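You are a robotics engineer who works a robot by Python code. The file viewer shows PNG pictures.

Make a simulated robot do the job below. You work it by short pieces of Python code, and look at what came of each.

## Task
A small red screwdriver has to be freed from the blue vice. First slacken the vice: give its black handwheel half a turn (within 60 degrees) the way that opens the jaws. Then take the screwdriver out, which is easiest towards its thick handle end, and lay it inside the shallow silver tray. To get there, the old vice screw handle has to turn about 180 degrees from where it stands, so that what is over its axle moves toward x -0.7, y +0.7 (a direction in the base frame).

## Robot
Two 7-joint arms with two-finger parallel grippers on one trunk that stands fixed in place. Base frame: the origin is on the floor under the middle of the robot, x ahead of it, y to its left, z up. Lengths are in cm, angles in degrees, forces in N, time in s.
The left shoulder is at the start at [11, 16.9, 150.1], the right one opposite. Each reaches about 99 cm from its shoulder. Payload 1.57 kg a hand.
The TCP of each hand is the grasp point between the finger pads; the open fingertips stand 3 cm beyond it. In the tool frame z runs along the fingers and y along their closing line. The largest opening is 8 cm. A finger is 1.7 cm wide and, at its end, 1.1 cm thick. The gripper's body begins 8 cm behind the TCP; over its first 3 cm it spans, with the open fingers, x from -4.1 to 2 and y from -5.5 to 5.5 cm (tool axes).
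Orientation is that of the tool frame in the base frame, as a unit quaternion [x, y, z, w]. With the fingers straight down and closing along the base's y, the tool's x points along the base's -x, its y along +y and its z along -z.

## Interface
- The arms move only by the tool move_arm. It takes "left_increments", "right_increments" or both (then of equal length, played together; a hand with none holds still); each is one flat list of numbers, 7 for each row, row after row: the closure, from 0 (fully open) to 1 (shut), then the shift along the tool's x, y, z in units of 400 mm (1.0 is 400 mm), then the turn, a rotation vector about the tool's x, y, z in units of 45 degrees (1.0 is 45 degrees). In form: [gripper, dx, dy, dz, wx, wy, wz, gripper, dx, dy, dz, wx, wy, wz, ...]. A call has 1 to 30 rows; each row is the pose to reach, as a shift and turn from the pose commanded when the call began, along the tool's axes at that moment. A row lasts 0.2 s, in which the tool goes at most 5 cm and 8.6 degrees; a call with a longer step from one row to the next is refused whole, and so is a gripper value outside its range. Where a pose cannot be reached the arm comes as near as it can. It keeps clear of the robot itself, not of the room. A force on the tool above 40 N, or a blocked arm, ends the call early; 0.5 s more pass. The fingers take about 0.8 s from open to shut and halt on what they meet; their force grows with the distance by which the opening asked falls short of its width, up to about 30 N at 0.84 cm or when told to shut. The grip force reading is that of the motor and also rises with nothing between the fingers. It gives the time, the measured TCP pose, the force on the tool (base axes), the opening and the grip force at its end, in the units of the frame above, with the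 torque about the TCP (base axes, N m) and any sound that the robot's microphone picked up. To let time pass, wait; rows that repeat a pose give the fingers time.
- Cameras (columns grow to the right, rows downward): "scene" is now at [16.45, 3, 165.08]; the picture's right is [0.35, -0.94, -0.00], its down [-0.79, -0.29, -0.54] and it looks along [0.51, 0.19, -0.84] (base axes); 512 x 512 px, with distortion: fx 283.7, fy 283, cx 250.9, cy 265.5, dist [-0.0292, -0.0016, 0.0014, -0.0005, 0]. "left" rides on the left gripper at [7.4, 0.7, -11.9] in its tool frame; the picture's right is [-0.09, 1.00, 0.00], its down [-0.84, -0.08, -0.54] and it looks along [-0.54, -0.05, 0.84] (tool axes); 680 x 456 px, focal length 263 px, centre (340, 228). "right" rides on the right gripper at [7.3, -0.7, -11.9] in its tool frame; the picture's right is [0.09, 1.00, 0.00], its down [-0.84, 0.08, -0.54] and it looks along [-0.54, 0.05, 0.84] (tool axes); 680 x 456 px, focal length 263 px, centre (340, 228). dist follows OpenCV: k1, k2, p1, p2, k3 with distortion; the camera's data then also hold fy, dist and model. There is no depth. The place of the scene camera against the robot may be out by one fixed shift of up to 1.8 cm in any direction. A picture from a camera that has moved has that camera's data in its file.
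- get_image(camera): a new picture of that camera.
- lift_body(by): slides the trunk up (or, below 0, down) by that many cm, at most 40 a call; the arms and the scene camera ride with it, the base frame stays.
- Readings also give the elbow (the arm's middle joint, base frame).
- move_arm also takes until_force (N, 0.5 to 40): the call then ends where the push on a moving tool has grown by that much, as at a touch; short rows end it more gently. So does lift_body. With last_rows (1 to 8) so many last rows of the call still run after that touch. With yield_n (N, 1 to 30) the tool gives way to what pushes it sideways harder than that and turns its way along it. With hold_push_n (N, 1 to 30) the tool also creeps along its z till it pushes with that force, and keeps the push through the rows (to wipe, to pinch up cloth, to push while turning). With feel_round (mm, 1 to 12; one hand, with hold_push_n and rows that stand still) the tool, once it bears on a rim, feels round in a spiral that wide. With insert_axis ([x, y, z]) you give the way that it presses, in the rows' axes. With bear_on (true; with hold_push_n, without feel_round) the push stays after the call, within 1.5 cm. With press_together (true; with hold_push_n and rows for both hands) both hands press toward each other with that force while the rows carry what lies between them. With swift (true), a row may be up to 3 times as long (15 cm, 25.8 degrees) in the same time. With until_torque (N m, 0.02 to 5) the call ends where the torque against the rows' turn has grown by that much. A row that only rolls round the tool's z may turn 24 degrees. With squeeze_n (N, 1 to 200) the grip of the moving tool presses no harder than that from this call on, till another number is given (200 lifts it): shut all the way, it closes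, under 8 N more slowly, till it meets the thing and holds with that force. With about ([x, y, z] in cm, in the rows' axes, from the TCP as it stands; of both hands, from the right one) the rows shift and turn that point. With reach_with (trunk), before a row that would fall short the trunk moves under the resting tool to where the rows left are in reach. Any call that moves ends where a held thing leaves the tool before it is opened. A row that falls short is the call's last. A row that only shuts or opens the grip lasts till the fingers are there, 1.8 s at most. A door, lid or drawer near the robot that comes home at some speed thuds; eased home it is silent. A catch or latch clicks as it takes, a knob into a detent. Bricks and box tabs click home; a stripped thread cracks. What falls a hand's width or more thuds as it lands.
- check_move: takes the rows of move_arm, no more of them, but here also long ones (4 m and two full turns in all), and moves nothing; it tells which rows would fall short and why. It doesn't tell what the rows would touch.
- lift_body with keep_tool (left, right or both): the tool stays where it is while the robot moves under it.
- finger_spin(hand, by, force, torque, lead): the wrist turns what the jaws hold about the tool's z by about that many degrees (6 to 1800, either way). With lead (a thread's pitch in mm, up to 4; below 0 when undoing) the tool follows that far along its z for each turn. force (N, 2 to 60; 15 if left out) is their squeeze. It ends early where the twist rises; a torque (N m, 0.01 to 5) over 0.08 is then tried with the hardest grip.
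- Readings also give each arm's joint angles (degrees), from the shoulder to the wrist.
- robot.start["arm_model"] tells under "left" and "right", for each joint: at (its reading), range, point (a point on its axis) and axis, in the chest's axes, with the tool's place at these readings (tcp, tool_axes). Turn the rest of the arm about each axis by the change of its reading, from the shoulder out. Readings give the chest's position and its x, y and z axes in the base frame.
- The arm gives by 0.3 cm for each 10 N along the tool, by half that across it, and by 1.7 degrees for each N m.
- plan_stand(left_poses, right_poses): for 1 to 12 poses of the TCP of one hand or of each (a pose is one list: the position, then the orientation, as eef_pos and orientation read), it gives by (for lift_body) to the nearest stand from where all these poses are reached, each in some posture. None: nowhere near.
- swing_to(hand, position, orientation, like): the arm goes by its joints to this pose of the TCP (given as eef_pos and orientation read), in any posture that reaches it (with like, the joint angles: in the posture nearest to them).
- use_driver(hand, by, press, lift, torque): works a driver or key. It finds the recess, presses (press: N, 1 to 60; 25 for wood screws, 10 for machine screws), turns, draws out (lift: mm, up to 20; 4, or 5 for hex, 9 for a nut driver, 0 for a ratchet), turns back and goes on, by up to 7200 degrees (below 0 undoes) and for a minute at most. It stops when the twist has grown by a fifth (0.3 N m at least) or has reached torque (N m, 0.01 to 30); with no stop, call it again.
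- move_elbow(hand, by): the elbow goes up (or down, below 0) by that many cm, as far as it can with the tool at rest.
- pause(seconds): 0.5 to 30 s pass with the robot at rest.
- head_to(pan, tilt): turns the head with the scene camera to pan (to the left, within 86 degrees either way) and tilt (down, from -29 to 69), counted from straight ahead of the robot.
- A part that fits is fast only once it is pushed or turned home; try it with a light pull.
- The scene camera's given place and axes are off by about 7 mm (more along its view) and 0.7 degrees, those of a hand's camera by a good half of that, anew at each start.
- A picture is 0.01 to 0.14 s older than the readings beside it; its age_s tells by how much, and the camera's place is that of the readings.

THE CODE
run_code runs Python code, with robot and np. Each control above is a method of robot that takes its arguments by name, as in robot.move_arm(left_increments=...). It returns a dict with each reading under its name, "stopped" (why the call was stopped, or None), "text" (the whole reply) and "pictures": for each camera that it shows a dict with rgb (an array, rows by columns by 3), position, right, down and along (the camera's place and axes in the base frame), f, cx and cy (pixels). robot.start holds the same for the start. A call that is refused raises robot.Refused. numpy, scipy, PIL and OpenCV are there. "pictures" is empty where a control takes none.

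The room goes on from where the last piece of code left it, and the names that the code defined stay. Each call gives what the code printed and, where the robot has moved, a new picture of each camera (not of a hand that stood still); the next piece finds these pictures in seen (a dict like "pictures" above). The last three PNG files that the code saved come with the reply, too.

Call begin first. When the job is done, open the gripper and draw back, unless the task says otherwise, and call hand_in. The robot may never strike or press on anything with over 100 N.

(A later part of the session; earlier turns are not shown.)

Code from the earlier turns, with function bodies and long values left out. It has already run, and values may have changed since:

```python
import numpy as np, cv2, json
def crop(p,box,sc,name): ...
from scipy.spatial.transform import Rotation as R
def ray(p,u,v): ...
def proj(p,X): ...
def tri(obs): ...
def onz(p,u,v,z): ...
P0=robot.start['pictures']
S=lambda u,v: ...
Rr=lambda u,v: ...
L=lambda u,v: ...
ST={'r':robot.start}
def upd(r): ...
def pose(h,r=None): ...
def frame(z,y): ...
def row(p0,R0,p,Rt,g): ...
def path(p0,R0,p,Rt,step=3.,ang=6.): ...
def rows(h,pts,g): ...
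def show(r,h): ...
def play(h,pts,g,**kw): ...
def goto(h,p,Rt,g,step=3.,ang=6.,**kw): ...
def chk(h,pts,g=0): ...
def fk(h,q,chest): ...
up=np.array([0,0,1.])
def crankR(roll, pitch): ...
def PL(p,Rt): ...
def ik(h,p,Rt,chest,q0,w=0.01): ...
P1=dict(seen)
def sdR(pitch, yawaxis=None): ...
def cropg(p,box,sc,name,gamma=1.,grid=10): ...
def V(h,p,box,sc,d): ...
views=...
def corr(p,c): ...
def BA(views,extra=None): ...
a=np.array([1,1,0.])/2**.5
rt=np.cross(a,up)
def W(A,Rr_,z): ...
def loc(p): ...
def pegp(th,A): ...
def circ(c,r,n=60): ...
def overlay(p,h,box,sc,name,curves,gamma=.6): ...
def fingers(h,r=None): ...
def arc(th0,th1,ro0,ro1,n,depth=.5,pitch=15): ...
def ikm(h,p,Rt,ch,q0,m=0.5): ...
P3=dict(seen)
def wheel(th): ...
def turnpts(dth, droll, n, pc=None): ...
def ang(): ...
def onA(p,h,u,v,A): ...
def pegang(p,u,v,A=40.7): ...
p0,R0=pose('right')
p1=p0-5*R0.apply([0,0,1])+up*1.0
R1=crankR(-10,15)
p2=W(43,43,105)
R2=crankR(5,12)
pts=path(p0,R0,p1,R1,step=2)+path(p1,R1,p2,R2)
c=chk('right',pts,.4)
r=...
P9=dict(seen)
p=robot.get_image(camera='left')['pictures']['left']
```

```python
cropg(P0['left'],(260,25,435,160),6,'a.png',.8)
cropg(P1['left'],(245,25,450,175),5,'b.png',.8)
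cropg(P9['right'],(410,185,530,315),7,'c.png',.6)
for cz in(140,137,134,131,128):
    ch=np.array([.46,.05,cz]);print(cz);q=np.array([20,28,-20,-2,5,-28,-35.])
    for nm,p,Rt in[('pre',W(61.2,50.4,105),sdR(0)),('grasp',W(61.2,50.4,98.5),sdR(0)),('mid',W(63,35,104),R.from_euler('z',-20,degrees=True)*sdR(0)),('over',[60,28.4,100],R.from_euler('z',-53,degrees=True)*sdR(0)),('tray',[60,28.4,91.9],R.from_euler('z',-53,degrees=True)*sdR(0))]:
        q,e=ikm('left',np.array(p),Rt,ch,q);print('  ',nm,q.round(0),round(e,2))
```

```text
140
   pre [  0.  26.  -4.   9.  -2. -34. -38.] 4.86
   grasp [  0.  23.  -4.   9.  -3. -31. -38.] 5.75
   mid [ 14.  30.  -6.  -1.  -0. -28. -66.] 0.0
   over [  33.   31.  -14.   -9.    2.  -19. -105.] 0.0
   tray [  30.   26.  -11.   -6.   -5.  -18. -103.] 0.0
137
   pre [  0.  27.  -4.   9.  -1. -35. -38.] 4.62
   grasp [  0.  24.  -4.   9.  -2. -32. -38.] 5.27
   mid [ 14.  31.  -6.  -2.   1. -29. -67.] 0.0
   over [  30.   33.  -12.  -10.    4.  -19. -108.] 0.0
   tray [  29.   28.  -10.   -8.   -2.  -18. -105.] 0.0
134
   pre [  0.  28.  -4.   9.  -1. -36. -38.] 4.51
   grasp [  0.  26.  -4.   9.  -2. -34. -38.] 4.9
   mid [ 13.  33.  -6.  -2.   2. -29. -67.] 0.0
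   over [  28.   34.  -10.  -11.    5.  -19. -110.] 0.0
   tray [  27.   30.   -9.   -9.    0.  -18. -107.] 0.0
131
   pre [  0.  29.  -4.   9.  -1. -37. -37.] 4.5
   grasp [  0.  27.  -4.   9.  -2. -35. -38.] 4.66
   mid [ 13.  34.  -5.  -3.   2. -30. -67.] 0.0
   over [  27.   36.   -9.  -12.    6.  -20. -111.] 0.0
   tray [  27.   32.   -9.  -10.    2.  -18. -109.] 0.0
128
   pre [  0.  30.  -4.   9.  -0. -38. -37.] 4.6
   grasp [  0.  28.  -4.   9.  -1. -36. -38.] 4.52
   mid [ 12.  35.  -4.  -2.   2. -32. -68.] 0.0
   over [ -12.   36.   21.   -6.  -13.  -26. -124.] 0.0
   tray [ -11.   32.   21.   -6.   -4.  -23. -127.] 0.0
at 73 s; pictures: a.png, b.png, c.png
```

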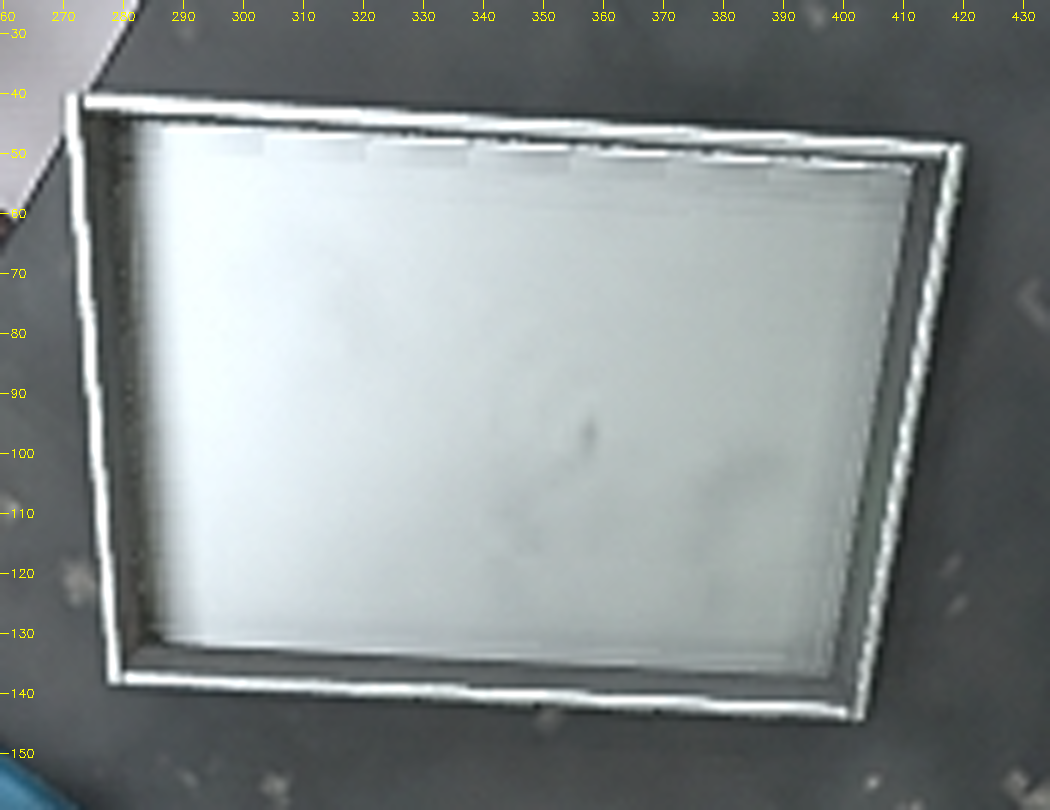

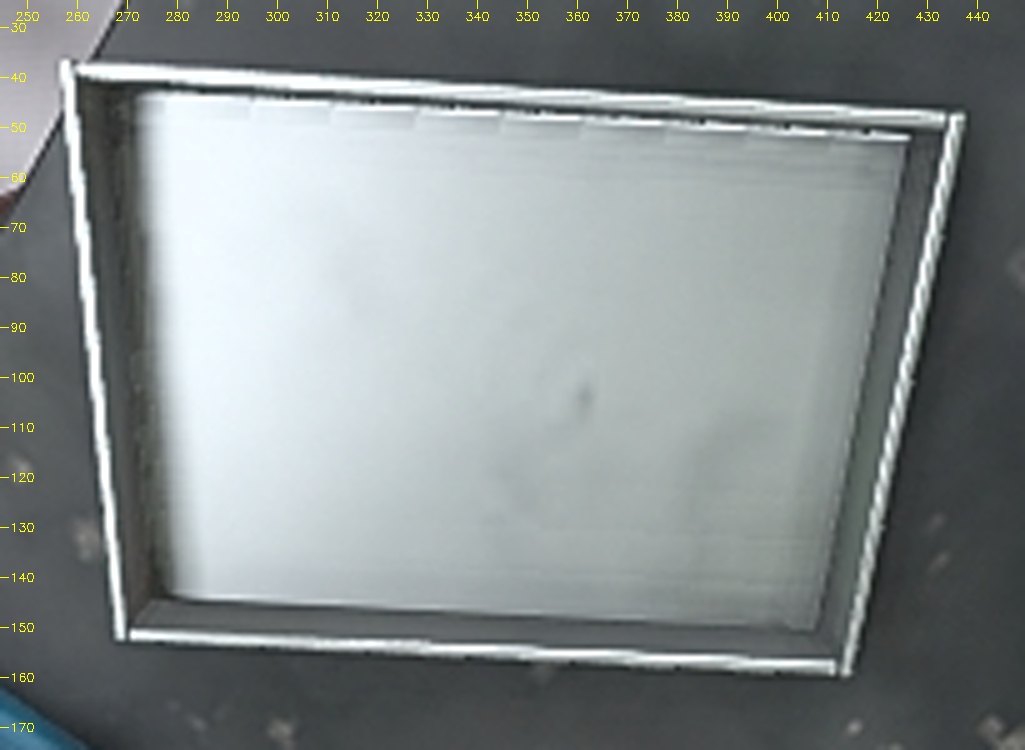

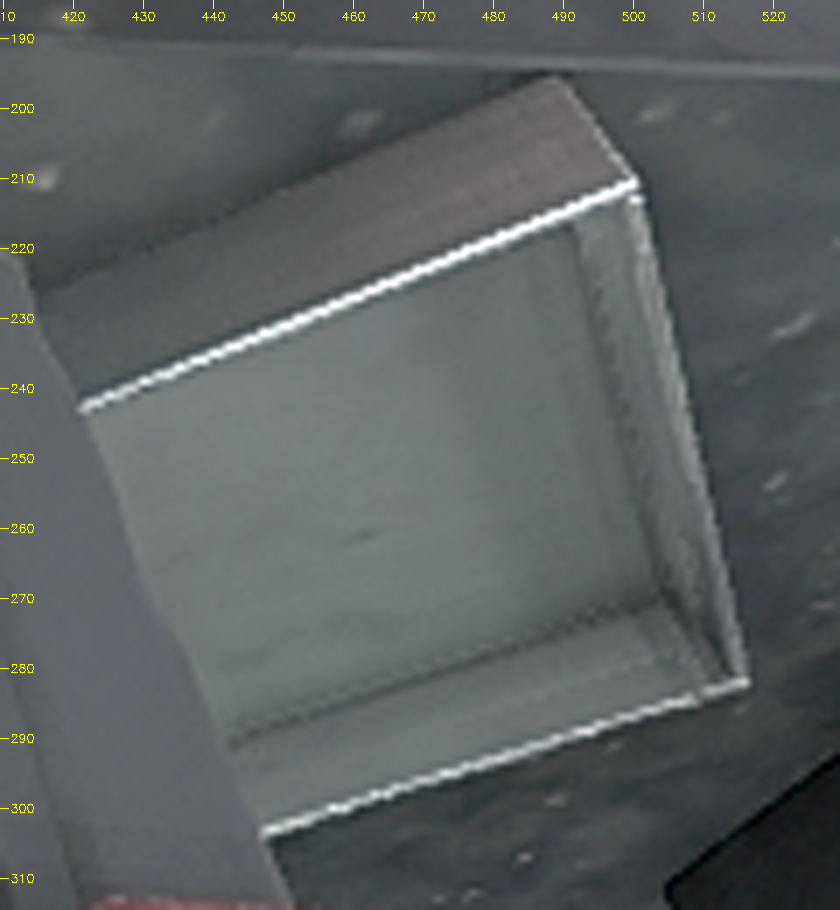

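```python
v2=list(views)
v2[3][2].update(V('left',P0['left'],(260,25),6,dict(t2=(72,98),t3=(960,148),t4=(860,716),t1=(114,681)))[2])
v2[4][2].update(V('left',P1['left'],(245,25),5,dict(t2=(67,64),t3=(958,117),t4=(846,671),t1=(121,637)))[2])
v2[5][2].update({'t1':(342.5,155)})
v2[0][2].update({'t1':(585.5,99)});v2[1][2].update({'t1':(631.5,107.5)})
v2.append(V('left',P3['left'],(290,170),7,dict(bL1=(259,120),nj_h=(214,387),nj_t=(287,902),fj_h=(488,363),fj_t=(514,888),tip=(400,933),sd1=(388,413),sd2=(402,563),sd1n=(298,421),sd2n=(314,568),e_f=(366,304),e_n=(302,309))))
d=V('right',P9['right'],(250,90),4,dict(hub=(323,297),nj_t=(110,804),nj_h=(503,805)))
d[2].update(V('right',P9['right'],(410,185),7,dict(t2=(636,184),t3=(746,684)))[2]);v2.append(d)
pl,Rl=pose('left');pr,Rr_=pose('right')
def extra(C,X):
    q=corr(P9['left'],C['left']);o=[]
    for (x,y,z),u in[((.85,-4.01,2.9),272.9),((-.85,-4.01,2.9),278.1),((.85,4.01,2.9),401.9),((-.85,4.01,2.9),400.9)]:
        o.append((proj(q,pl+Rl.apply([x,y,z]))[0]-u)/.6)
    q=corr(P9['right'],C['right'])
    for (x,y,z),u in[((.85,-2.4,2.9),301.2),((.85,2.4,2.9),377.8)]:
        o.append((proj(q,pr+Rr_.apply([x,y,z]))[0]-u)/.6)
    return np.array(o)
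CC,X=BA(v2,extra)
for k,v in X.items(): print(k,v,loc(v))
def sdR2(pitch,lean,yaw=0):
    # pitch: fingers point toward the tip; lean: turned about the shaft so the wrist comes toward the robot
    return R.from_euler('z',yaw,degrees=True)*R.from_rotvec(rt*np.radians(lean))*sdR(pitch)
print(sdR2(15,15).apply([0,0,1]))
for cz in(140,136,132):
  ch=np.array([.46,.05,cz])
  for pi,le in[(10,10),(15,10),(15,15),(10,20),(20,10),(20,0),(25,0)]:
    Rt=sdR2(pi,le);o=[]
    for dz in(0,6):
        q,e=ikm('left',W(61.2,50.9,96.4+dz)-2*Rt.apply([0,0,1]),Rt,ch,np.array([20,28,-20,-2,5,-28,-35.]));o+=[q.round(0),round(e,2)]
    print(cz,pi,le,*o)
```

```text
rms 0.5555840097239039 R [-0.06  0.02 -0.51 -0.4   0.03 -0.13] L [ 0.21 -0.12 -0.13  0.29  0.01  0.2 ]
BL [65.03 11.41 95.33] [54.05 37.91 95.33]
BR [72.09  4.35 95.43] [54.05 47.9  95.43]
bL1 [68.23 16.71 90.14] [60.06 36.43 90.14]
bR1 [77.01  7.84 89.25] [60.   48.91 89.25]
bR2 [88.25 19.13 89.27] [75.93 48.87 89.27]
e_f [69.56 18.19 97.91] [62.05 36.32 97.91]
e_n [68.96 17.27 97.61] [60.97 36.55 97.61]
fj_h [71.34 19.01 98.88] [63.89 37.   98.88]
fj_t [79.64 10.75 98.82] [63.92 48.71 98.82]
hub [63.71  2.92 92.13] [47.11 42.98 92.13]
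nj_h [68.37 15.94 98.89] [59.62 37.08 98.89]
nj_t [76.6   7.65 98.79] [59.58 48.76 98.79]
peg [63.95 -6.06 92.86] [40.94 49.51 92.86]
sd1 [71.38 16.66 97.61] [62.25 38.7  97.61]
sd1n [70.06 15.91 98.12] [60.79 38.3  98.12]
sd2 [73.65 14.36 97.52] [62.23 41.92 97.52]
sd2n [72.32 13.58 97.91] [60.74 41.53 97.91]
t1 [65.67 22.91 90.04] [62.63 30.24 90.04]
t2 [52.21 24.83 89.81] [54.47 19.36 89.81]
t3 [55.25 46.13 89.91] [71.69  6.45 89.91]
t4 [69.71 44.88 86.93] [81.03 17.56 86.93]
tip [80.71  6.22 96.3 ] [61.47 52.67 96.3 ]
[ 0.36 -0.01 -0.93]
140 10 10 [ -1.  23.  -4.   8.  -5. -28. -38.] 2.42 [ -1.  25.  -4.   8.  -4. -31. -38.] 1.43
140 15 10 [  1.  23.  -4.   9.  -1. -27. -40.] 1.42 [  1.  25.  -4.   9.  -1. -30. -39.] 0.39
140 15 15 [ -1.  23.  -4.   8.  -6. -27. -39.] 0.69 [  8.  26. -12.   6. -10. -27. -34.] 0.0
140 10 20 [ -4.  23.  -5.   8. -15. -27. -35.] 1.13 [ -4.  25.  -5.   8. -14. -29. -35.] 0.04
140 20 10 [  2.  23.  -4.   9.   3. -26. -42.] 0.49 [ 14.  26. -13.   6.  -2. -27. -36.] 0.0
140 20 0 [  5.  23.  -3.   8.  11. -28. -43.] 2.2 [  5.  25.  -3.   8.  12. -30. -42.] 1.16
140 25 0 [  7.  22.  -3.   8.  15. -27. -46.] 1.42 [  7.  25.  -3.   8.  16. -30. -44.] 0.3
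136 10 10 [ -1.  24.  -4.   8.  -4. -30. -38.] 1.7 [ -1.  27.  -4.   8.  -4. -33. -38.] 1.06
136 15 10 [  1.  24.  -4.   9.  -1. -29. -40.] 0.67 [  2.  27.  -5.   8.  -1. -32. -39.] 0.0
136 15 15 [  4.  24.  -8.   8.  -8. -28. -36.] 0.0 [ 12.  28. -14.   5.  -8. -28. -32.] 0.0
136 10 20 [ -4.  24.  -5.   8. -14. -29. -35.] 0.34 [  5.  27. -12.   6. -16. -29. -30.] 0.0
136 20 10 [ 11.  24. -11.   7.  -2. -27. -38.] 0.0 [ 16.  28. -15.   5.  -0. -27. -34.] 0.0
136 20 0 [  5.  24.  -3.   8.  12. -30. -42.] 1.45 [  5.  26.  -3.   8.  13. -32. -41.] 0.76
136 25 0 [  7.  24.  -3.   8.  16. -29. -45.] 0.61 [ 13.  26.  -8.   8.  14. -31. -40.] 0.0
132 10 10 [ -1.  26.  -4.   8.  -4. -32. -38.] 1.22 [ -1.  28.  -4.   8.  -3. -34. -38.] 0.91
132 15 10 [  1.  26.  -4.   9.  -0. -31. -39.] 0.16 [  8.  28.  -9.   8.  -1. -33. -36.] 0.0
132 15 15 [ 10.  27. -13.   5.  -9. -27. -32.] 0.0 [ 13.  30. -15.   4.  -6. -29. -31.] 0.0
132 10 20 [  3.  26. -11.   7. -17. -29. -32.] 0.0 [  7.  29. -14.   5. -15. -30. -29.] 0.0
132 20 10 [ 15.  27. -14.   5.  -1. -27. -35.] 0.0 [ 18.  30. -16.   4.   2. -28. -33.] 0.0
132 20 0 [  5.  26.  -3.   8.  12. -31. -41.] 0.93 [  5.  28.  -3.   8.  13. -34. -40.] 0.58
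132 25 0 [  7.  25.  -3.   8.  16. -30. -43.] 0.05 [ 17.  28. -11.   8.  14. -32. -37.] 0.0
at 73 s; pictures: none, as the robot has not moved
```

```python
p0,R0=pose('right');ch=np.array(ST['r']['chest position'])
best=None
for tgt,ro,pi in[(W(44,54,106),10,30),(W(45,55,106),10,28),(W(44,54,105),5,25),(W(46,56,106),5,30),(W(44,54,104),10,25)]:
    pts=path(p0,R0,tgt,crankR(ro,pi));print(tgt,ro,pi);c=chk('right',pts,0)
```

```text
[ 69.3   -7.07 106.  ] 10 30
every row is in reach
[ 70.71  -7.07 106.  ] 10 28
every row is in reach
[ 69.3   -7.07 105.  ] 5 25
every row is in reach
[ 72.12  -7.07 106.  ] 5 30
every row is in reach
[ 69.3   -7.07 104.  ] 10 25
every row is in reach
at 73 s; pictures: scene
```

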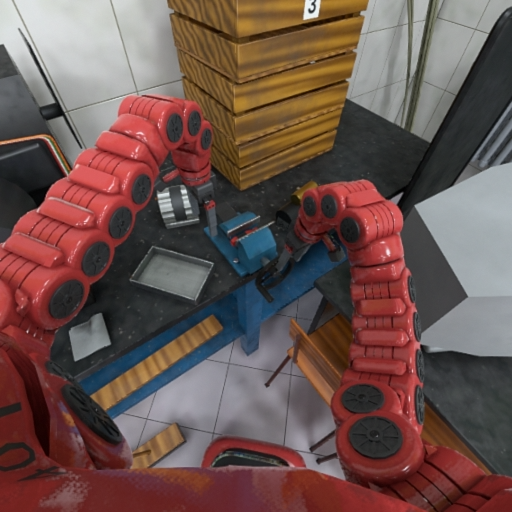

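```python
p0,R0=pose('right')
pts=path(p0,R0,W(42,54,107.5),crankR(2,30));c=chk('right',pts,.4)
if 'every row' in c['text']:
    r=play('right',pts+[pts[-1]],.4,until_force=12)
    print(fk('right',r['right_joint angles'],np.array(r['chest position']))[2])
    dz=132.3-r['chest position'][2];print(dz)
    r=upd(robot.lift_body(by=float(dz),until_force=8));show(r,'right');show(r,'left');print(loc(pose('right')[0]),loc(pose('left')[0]))
```

```text
every row is in reach
stopped: None | t 77.8 | pos [67.52, -8.41, 107.85] q [-0.364, 0.894, 0.115, 0.234] F [0.6, -0.5, 0.1] T [0.01, 0.01, 0.01] open 4.8 gf 0.0 
  j [-21.2, 13.8, 27.6, 20.9, 67.5, -33.7, -22.7] elbow [41.75, -23.68, 122.06] chest [0.53, 0.06, 141.29] {}
[[ 11.04 -16.96 149.84]
 [ 19.47 -13.69 135.23]
 [ 26.22 -10.14 126.65]
 [ 41.41 -24.54 117.02]
 [ 45.82 -23.38 120.53]
 [ 59.11 -17.26 120.59]
 [ 61.13 -15.01 115.42]]
-8.98999999999998
stopped: None | t 83.9 | pos [67.65, -8.51, 98.72] q [-0.364, 0.894, 0.115, 0.232] F [-0.1, 0.6, -0.8] T [0.01, 0.0, -0.01] open 4.8 gf 0.1 
  j [-20.6, 13.8, 27.0, 21.0, 66.7, -33.7, -22.9] elbow [41.85, -23.74, 112.91] chest [0.41, 0.06, 132.4] {}
stopped: None | t 83.9 | pos [65.04, 23.05, 102.5] q [0.378, 0.926, 0.002, 0.0] F [-0.2, -0.7, 1.6] T [-0.01, 0.03, 0.0] open 8.02 gf 0.1 
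  j [60.8, 30.6, -35.9, 3.9, 1.6, -35.3, -32.9] elbow [45.27, 26.7, 127.74] chest [0.41, 0.06, 132.4] {}
[41.82 53.85 98.72] [ 62.29  29.69 102.5 ]
at 84 s; pictures: scene, right, left
```

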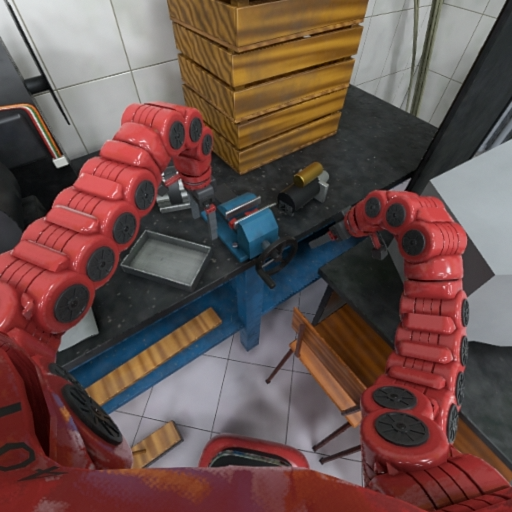

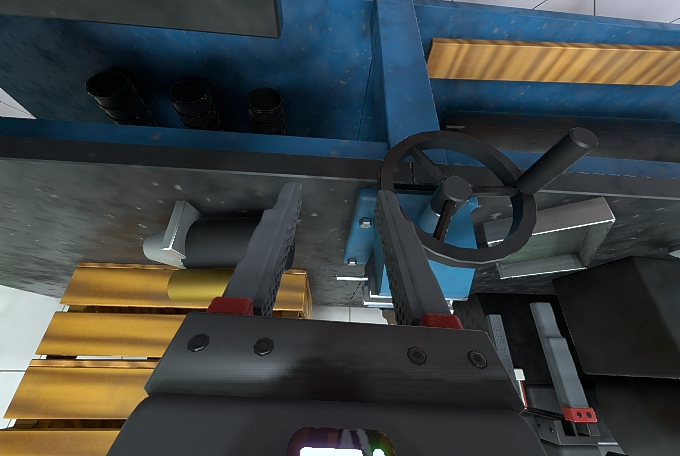

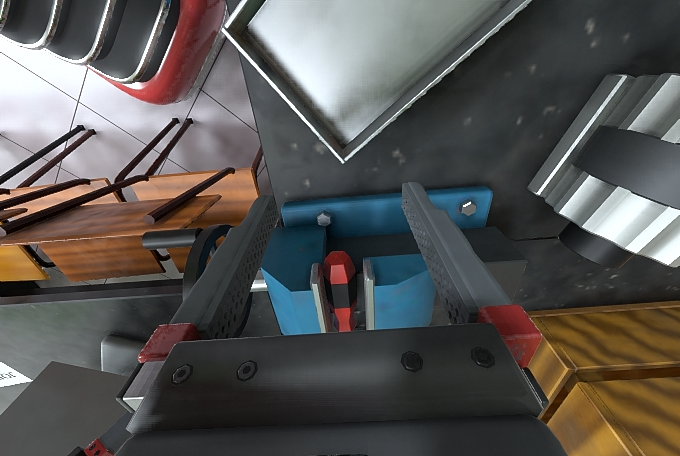

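```python
P10=dict(seen)
cropg(P10['right'],(320,255,390,310),12,'a.png',.7,5)
SP=W(61.4,50.8,96.35);RG=sdR2(15,15);zg=RG.apply([0,0,1]);PG=SP-2*zg
p0,R0=pose('left');p1=W(61.5,34,105.5);p2=PG-6.5*zg
pts=path(p0,R0,p1,sdR(0),step=2)+path(p1,sdR(0),p2,RG,step=2)
c=chk('left',pts+path(p2,RG,PG,RG),.7)
if 'every row' in c['text']: r=play('left',pts+[pts[-1]],.7,until_force=10);print(loc(pose('left')[0]),loc(p2))
```

```text
every row is in reach
stopped: None | t 93.3 | pos [75.81, 7.52, 104.37] q [0.392, 0.902, 0.069, 0.168] F [-0.9, 0.1, 0.9] T [0.0, 0.01, -0.02] open 2.36 gf 0.0 
  j [36.2, 33.4, -30.6, 1.8, 0.1, -27.6, -20.8] elbow [48.47, 15.8, 127.68] chest [0.43, -0.02, 129.77] {}
[ 58.92  48.29 104.37] [ 59.27  48.6  104.28]
at 93 s; pictures: scene, left, a.png
```

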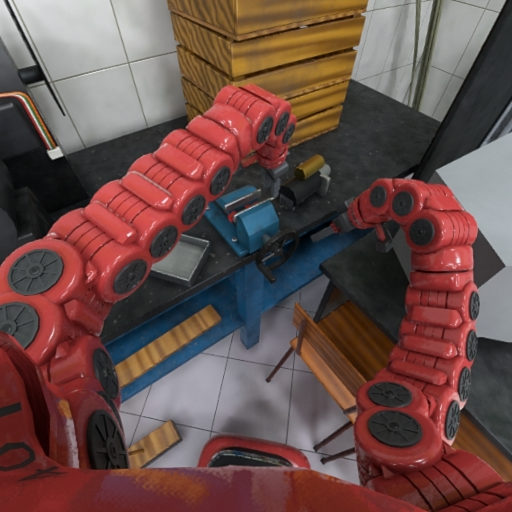

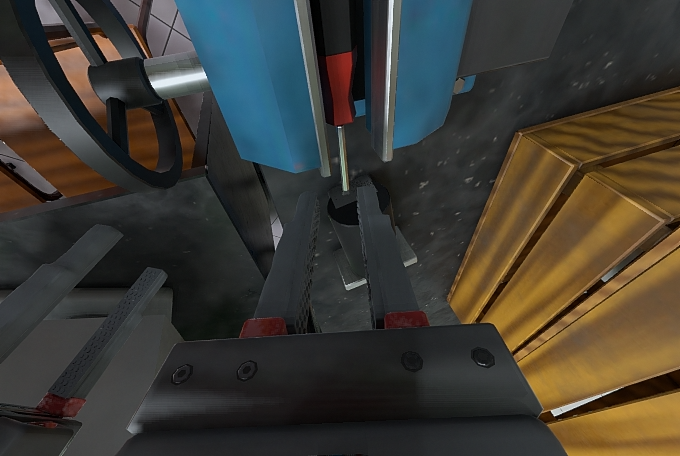

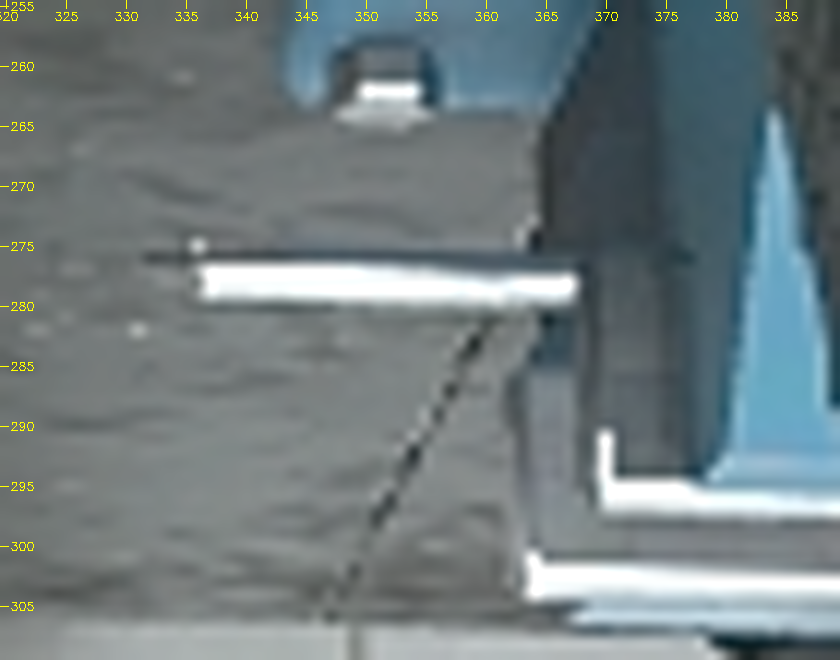

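```python
P11=dict(seen);P11['right']=robot.get_image(camera='right')['pictures']['right']
cropg(P11['left'],(290,100,410,230),8,'a.png',.6,10)
cropg(P11['right'],(310,255,410,325),10,'b.png',.7,5)
show(ST['r'],'right')
```

```text
stopped: None | t 93.3 | pos [67.63, -8.55, 98.7] q [-0.363, 0.895, 0.114, 0.234] F [0.3, 0.2, -0.2] T [0.03, 0.02, 0.01] open 4.8 gf 0.0 
  j [-24.7, 14.5, 31.0, 20.3, 72.0, -34.1, -22.4] elbow [41.95, -23.95, 112.76] chest [0.43, -0.02, 129.77] {}
at 93 s; pictures: a.png, b.png
```

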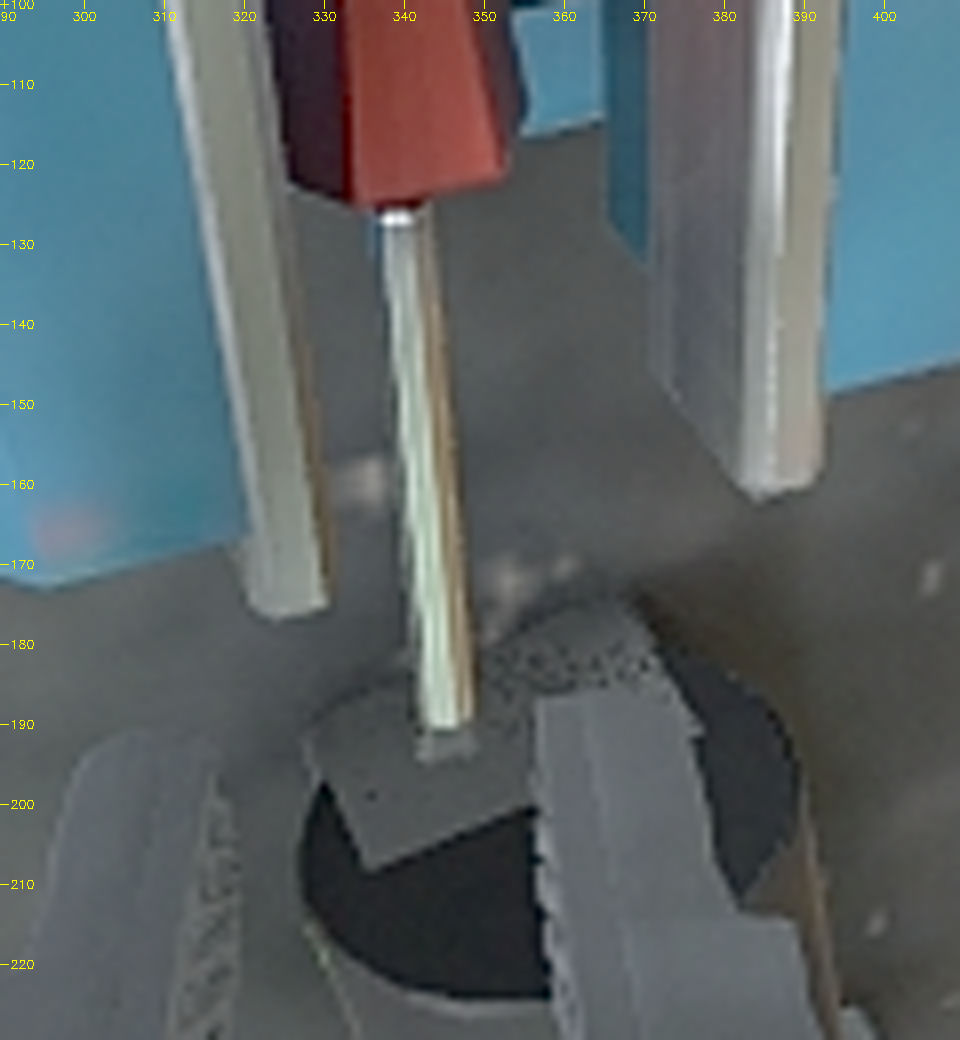

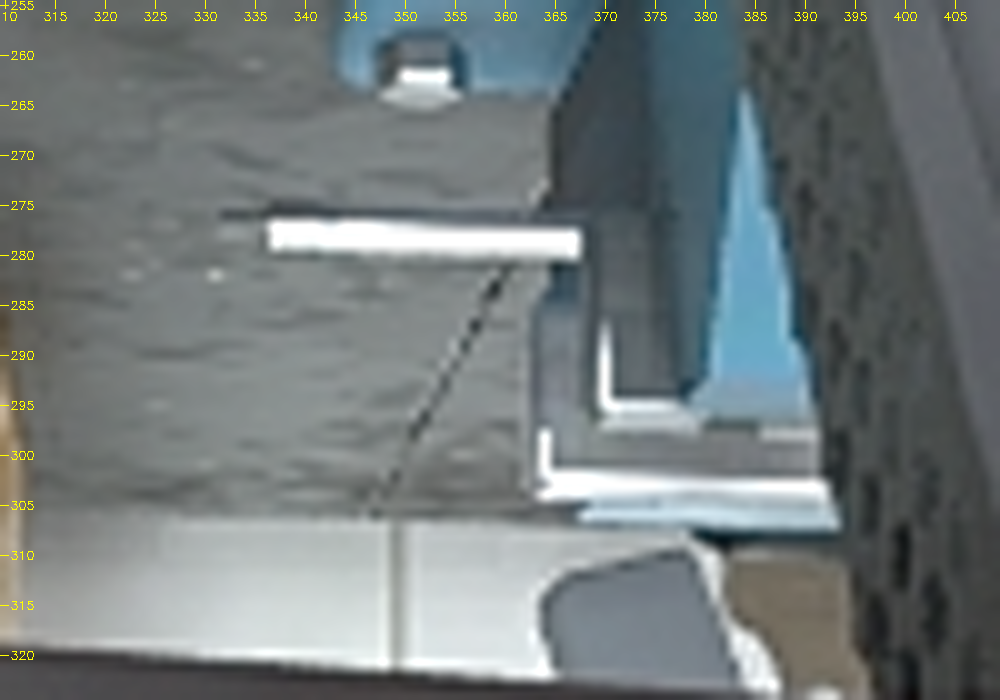

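```python
ql,qr=corr(P11['left'],CC['left']),corr(P11['right'],CC['right'])
pl,Rl=pose('left')
for k,(l_,r_) in dict(tip=((345,190.3),(336.3,277.2)),nj_t=((325.5,176),(369.5,296)),fj_t=((387,161),(363.3,303))).items():
    x,e=tri([(ql,*l_),(qr,*r_)]);print(k,loc(x),e,'tool',Rl.inv().apply(x-pl), 'left only at same z',loc(onz(ql,*l_,x[2])))
print('shaft root',loc(onz(ql,340.2,126,96.3)),'end',loc(onz(ql,345,190.3,96.3)),'blade',loc(onz(ql,345.3,194.5,96.3)))
print(Rl.as_matrix(),RG.as_matrix())
```

```text
tip [61.6  52.64 96.45] [0.01, 0.01] tool [-2.05  0.56  9.18] left only at same z [61.6  52.65 96.45]
nj_t [59.7  48.81 99.07] [0.04, 0.04] tool [ 0.86 -0.61  5.27] left only at same z [59.69 48.76 99.07]
fj_t [64.27 48.84 99.03] [0.01, 0.01] tool [1.15 3.8  6.45] left only at same z [64.26 48.83 99.03]
shaft root [61.74 46.87 96.3 ] end [61.64 52.78 96.3 ] blade [61.63 53.26 96.3 ]
[[-0.64  0.68  0.36]
 [ 0.73  0.68 -0.01]
 [-0.25  0.26 -0.93]] [[-0.64  0.68  0.36]
 [ 0.73  0.68 -0.01]
 [-0.25  0.26 -0.93]]
at 93 s; pictures: none, as the robot has not moved
```

```python
SP=W(61.62,51.05,96.45);PG=SP-1.9*zg
r=goto('left',PG-4.2*zg,RG,.72,step=1.5,until_force=6)
print('err tool',RG.inv().apply(pose('left')[0]-(PG-4.2*zg)))
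r=goto('left',PG-2.2*zg,RG,.72,step=1,until_force=5)
print('err tool',RG.inv().apply(pose('left')[0]-(PG-2.2*zg)))
p=robot.get_image(camera='right')['pictures']['right'];cropg(p,(310,250,410,325),10,'b.png',.7,5)
p=robot.get_image(camera='left')['pictures']['left'];cropg(p,(280,120,410,250),8,'a.png',.6,10)
```

```text
stopped: None | t 95.0 | pos [77.53, 7.42, 102.13] q [0.392, 0.902, 0.07, 0.17] F [0.4, -0.1, 0.0] T [-0.01, 0.03, 0.0] open 2.28 gf 0.0 
  j [29.3, 33.2, -26.2, 0.2, -0.6, -25.6, -22.9] elbow [50.12, 15.26, 126.76] chest [0.45, -0.03, 129.77] {}
err tool [-0.1  -0.03  0.03]
stopped: None | t 96.2 | pos [78.52, 7.54, 100.41] q [0.391, 0.901, 0.071, 0.171] F [0.2, 0.5, 1.0] T [0.01, -0.03, 0.0] open 2.28 gf 0.1 
  j [25.2, 32.8, -23.4, -0.6, -1.6, -24.4, -24.4] elbow [50.66, 14.57, 126.35] chest [0.46, -0.03, 129.77] {}
err tool [-0.21  0.28 -0.01]
at 96 s; pictures: scene, left, b.png, a.png
```

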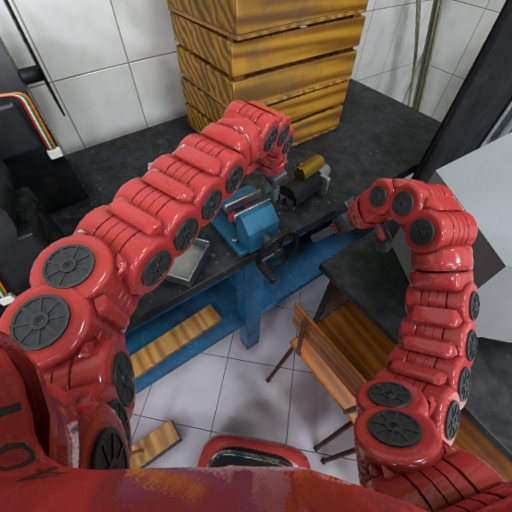

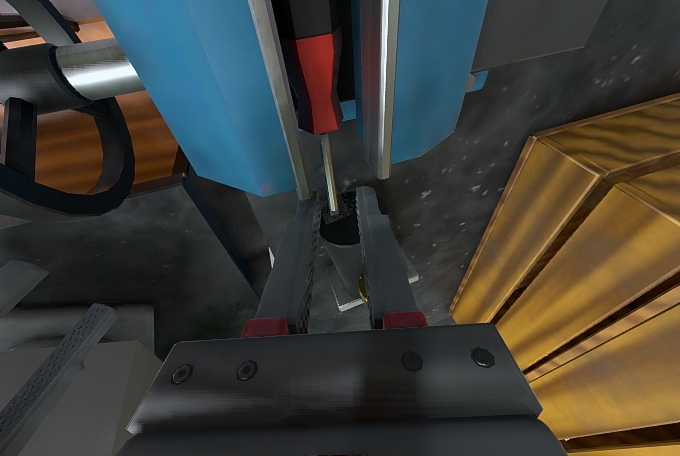

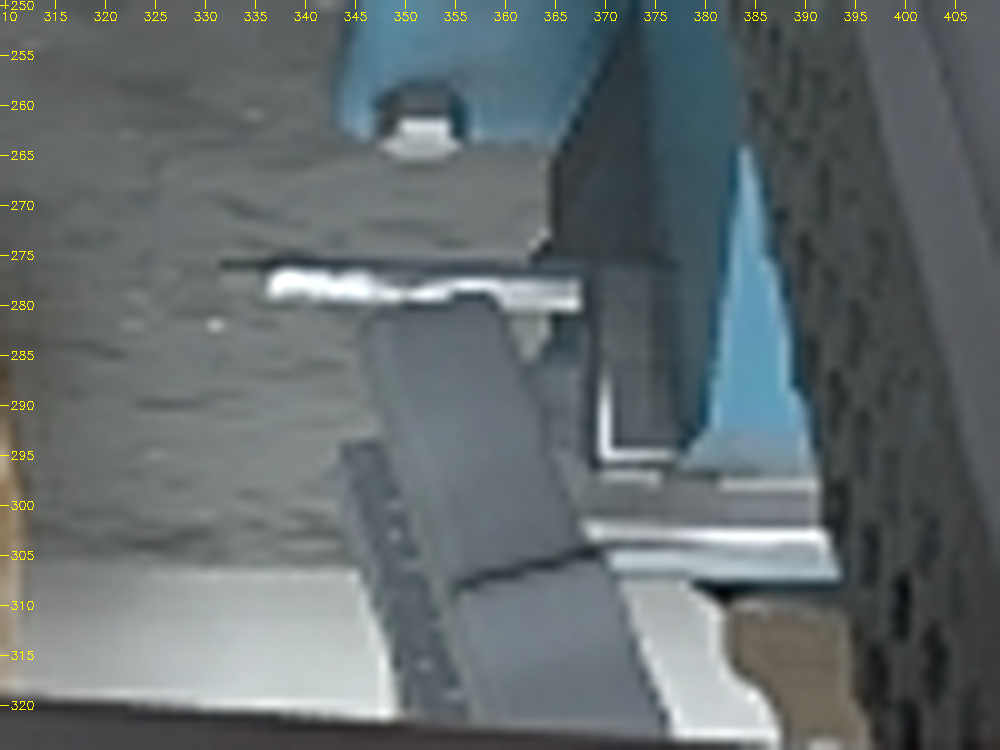

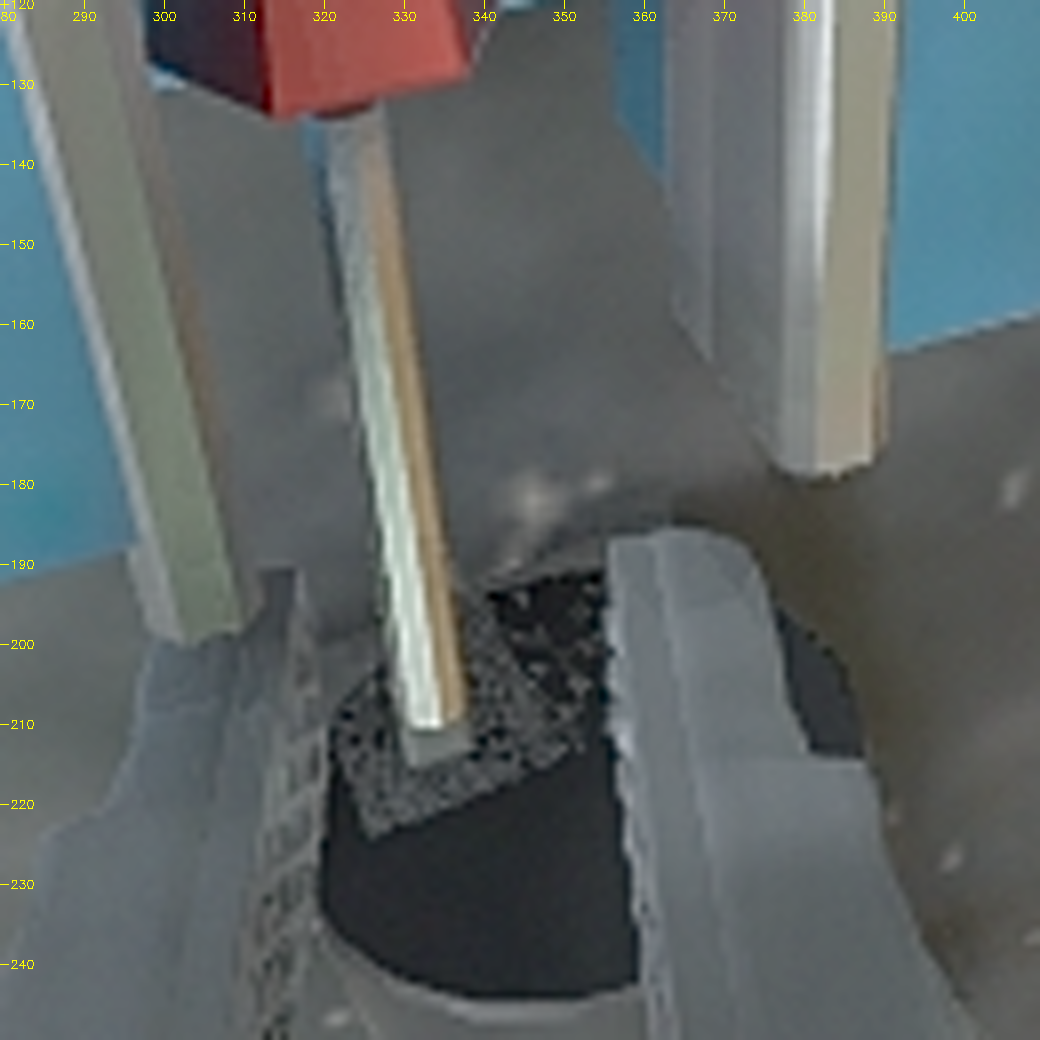

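```python
r=goto('left',PG+RG.apply([-.1,0.05,0]),RG,.72,step=.8,until_force=4)
print('err tool',RG.inv().apply(pose('left')[0]-PG))
p=robot.get_image(camera='right')['pictures']['right'];cropg(p,(310,250,410,325),10,'b.png',.7,5)
p=robot.get_image(camera='left')['pictures']['left'];cropg(p,(280,130,410,260),8,'a.png',.6,10)
```

```text
stopped: None | t 97.7 | pos [78.9, 7.48, 98.1] q [0.392, 0.902, 0.07, 0.167] F [0.2, -0.6, 0.3] T [-0.01, -0.01, 0.01] open 2.28 gf 0.2 
  j [21.0, 32.1, -20.8, -1.2, -3.1, -23.4, -25.5] elbow [51.52, 13.93, 125.05] chest [0.45, -0.04, 129.77] {}
err tool [ 0.08 -0.09  0.08]
at 98 s; pictures: scene, left, b.png, a.png
```

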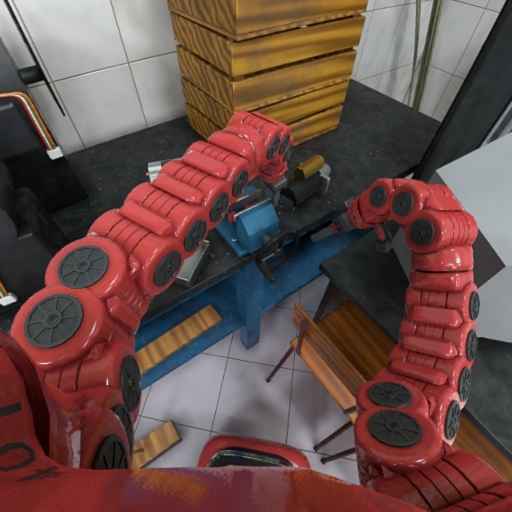

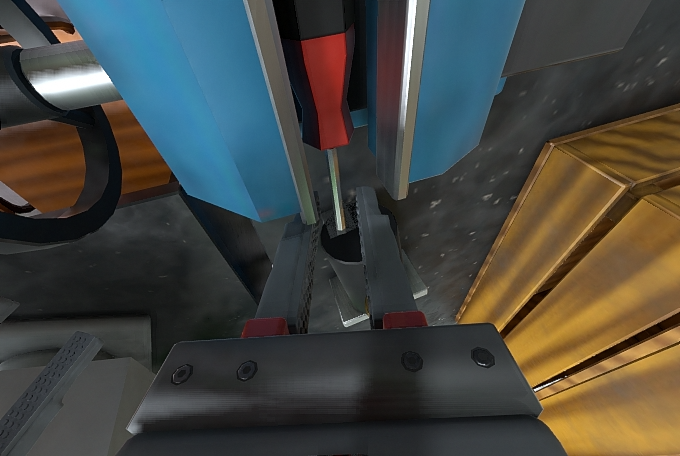

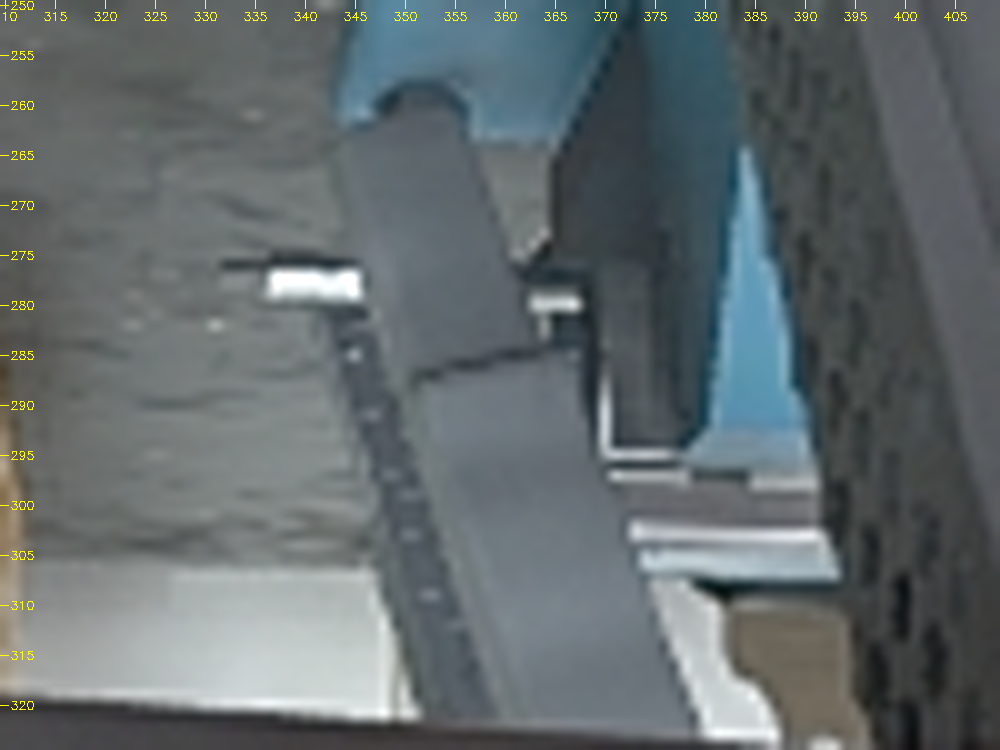

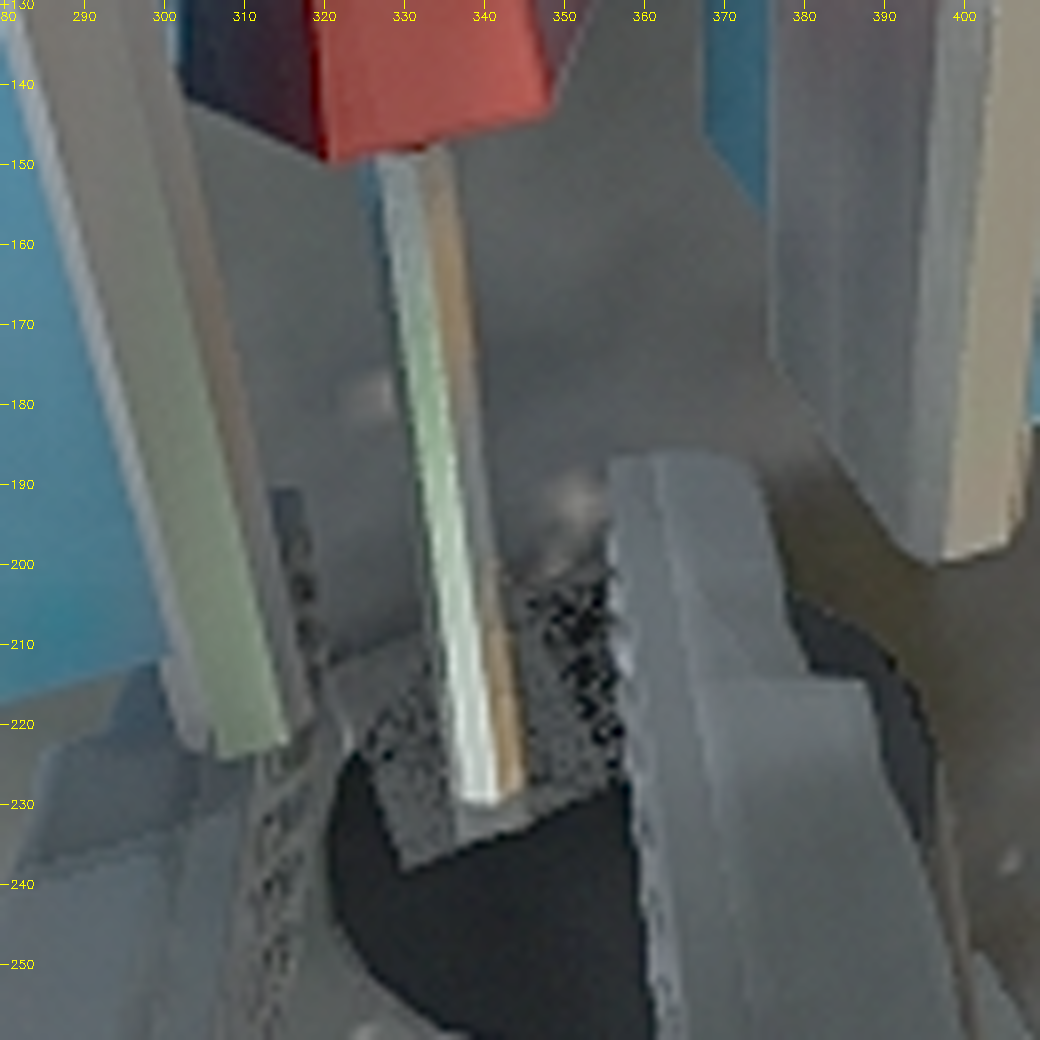

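```python
def rel(h,dv,g,n=1,hold=1,**kw):
    p0,R0=pose(h);pts=[(p0+np.array(dv)*i/n,R0) for i in range(1,n+1)];return play(h,pts+[pts[-1]]*hold,g,**kw)
r=rel('left',rt*.3+a*.08,.8,hold=2)
r=upd(robot.move_arm(left_increments=[1,0,0,0,0,0,0]*5));show(r,'left');print(loc(pose('left')[0]))
p=robot.get_image(camera='right')['pictures']['right'];cropg(p,(310,250,410,325),10,'b.png',.7,5)
G0=robot.get_image(camera='left')['pictures']['left'];cropg(G0,(260,0,420,260),4,'a.png',.6,20)
```

```text
stopped: None | t 98.6 | pos [79.38, 7.25, 98.19] q [0.392, 0.902, 0.069, 0.167] F [-0.8, -0.3, 0.1] T [0.01, -0.03, -0.04] open 1.57 gf 0.1 
  j [18.0, 31.8, -18.7, -0.8, -3.6, -23.7, -26.5] elbow [51.53, 13.86, 124.83] chest [0.45, -0.02, 129.77] {}
stopped: None | t 99.9 | pos [79.21, 7.15, 98.22] q [0.392, 0.902, 0.069, 0.167] F [1.4, -0.6, 0.6] T [-0.03, -0.04, -0.02] open 0.49 gf 29.7 
  j [18.3, 31.8, -19.0, -0.9, -3.6, -23.7, -26.3] elbow [51.53, 13.86, 124.83] chest [0.46, -0.04, 129.77] {}
[61.07 50.95 98.22]
at 100 s; pictures: scene, left, b.png, a.png
```

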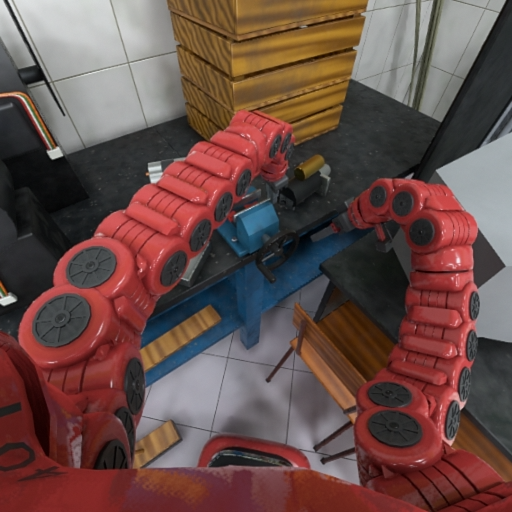

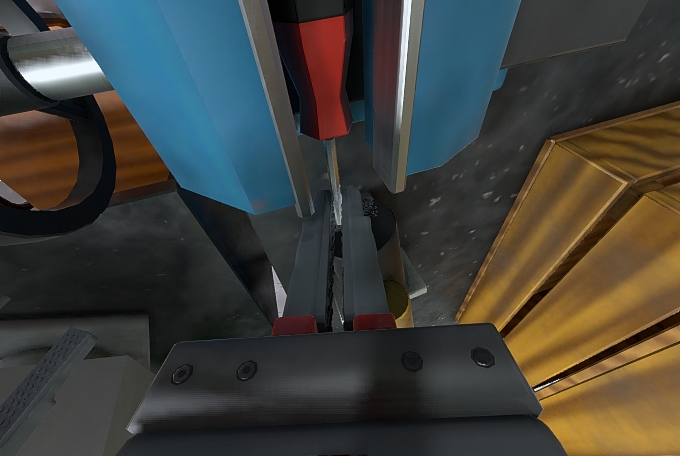

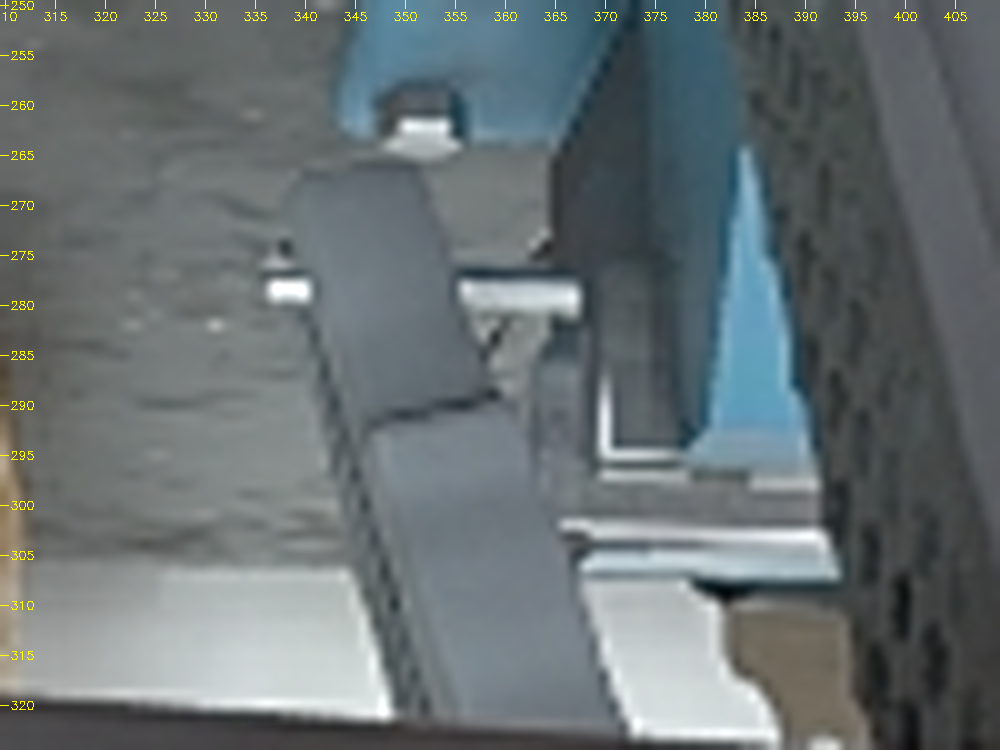

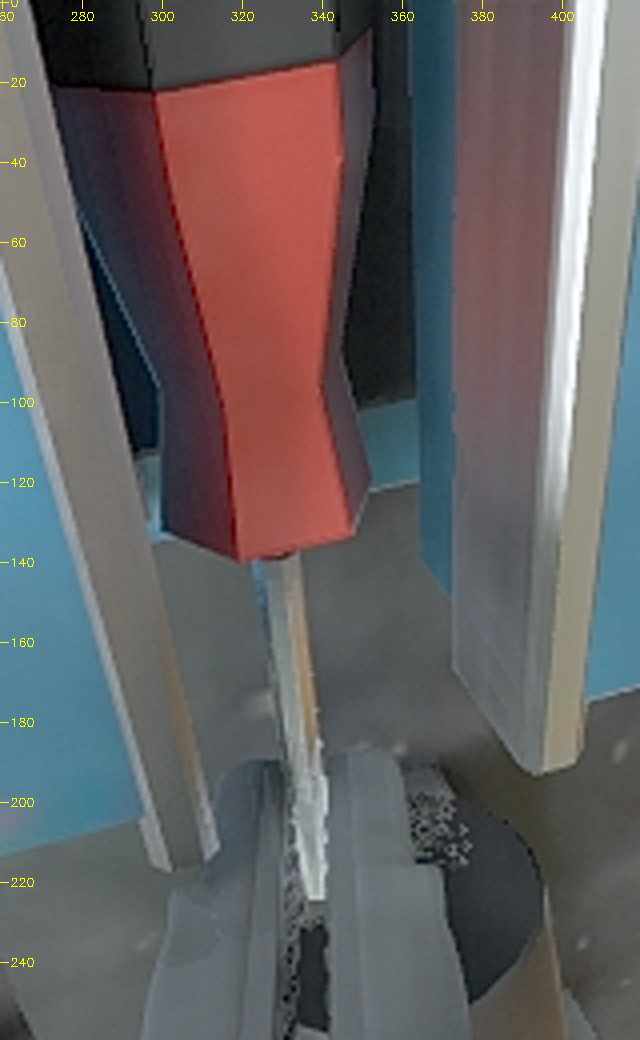

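```python
PGR,RGR=pose('left')
r=rel('left',up*1.5+a*.15,1,n=5,hold=2,until_force=6)
G1=robot.get_image(camera='left')['pictures']['left'];cropg(G1,(260,0,420,260),4,'a.png',.6,20)
p=robot.get_image(camera='right')['pictures']['right'];cropg(p,(310,250,410,325),10,'b.png',.7,5)
```

```text
stopped: None | t 101.7 | pos [79.38, 7.41, 99.52] q [0.393, 0.902, 0.069, 0.167] F [0.3, 0.2, -0.9] T [-0.02, -0.07, 0.04] open 0.46 gf 29.9 
  j [18.9, 32.1, -19.2, -0.4, -2.9, -24.4, -26.6] elbow [51.55, 13.56, 125.53] chest [0.47, -0.03, 129.77] {}
at 102 s; pictures: scene, left, a.png, b.png
```

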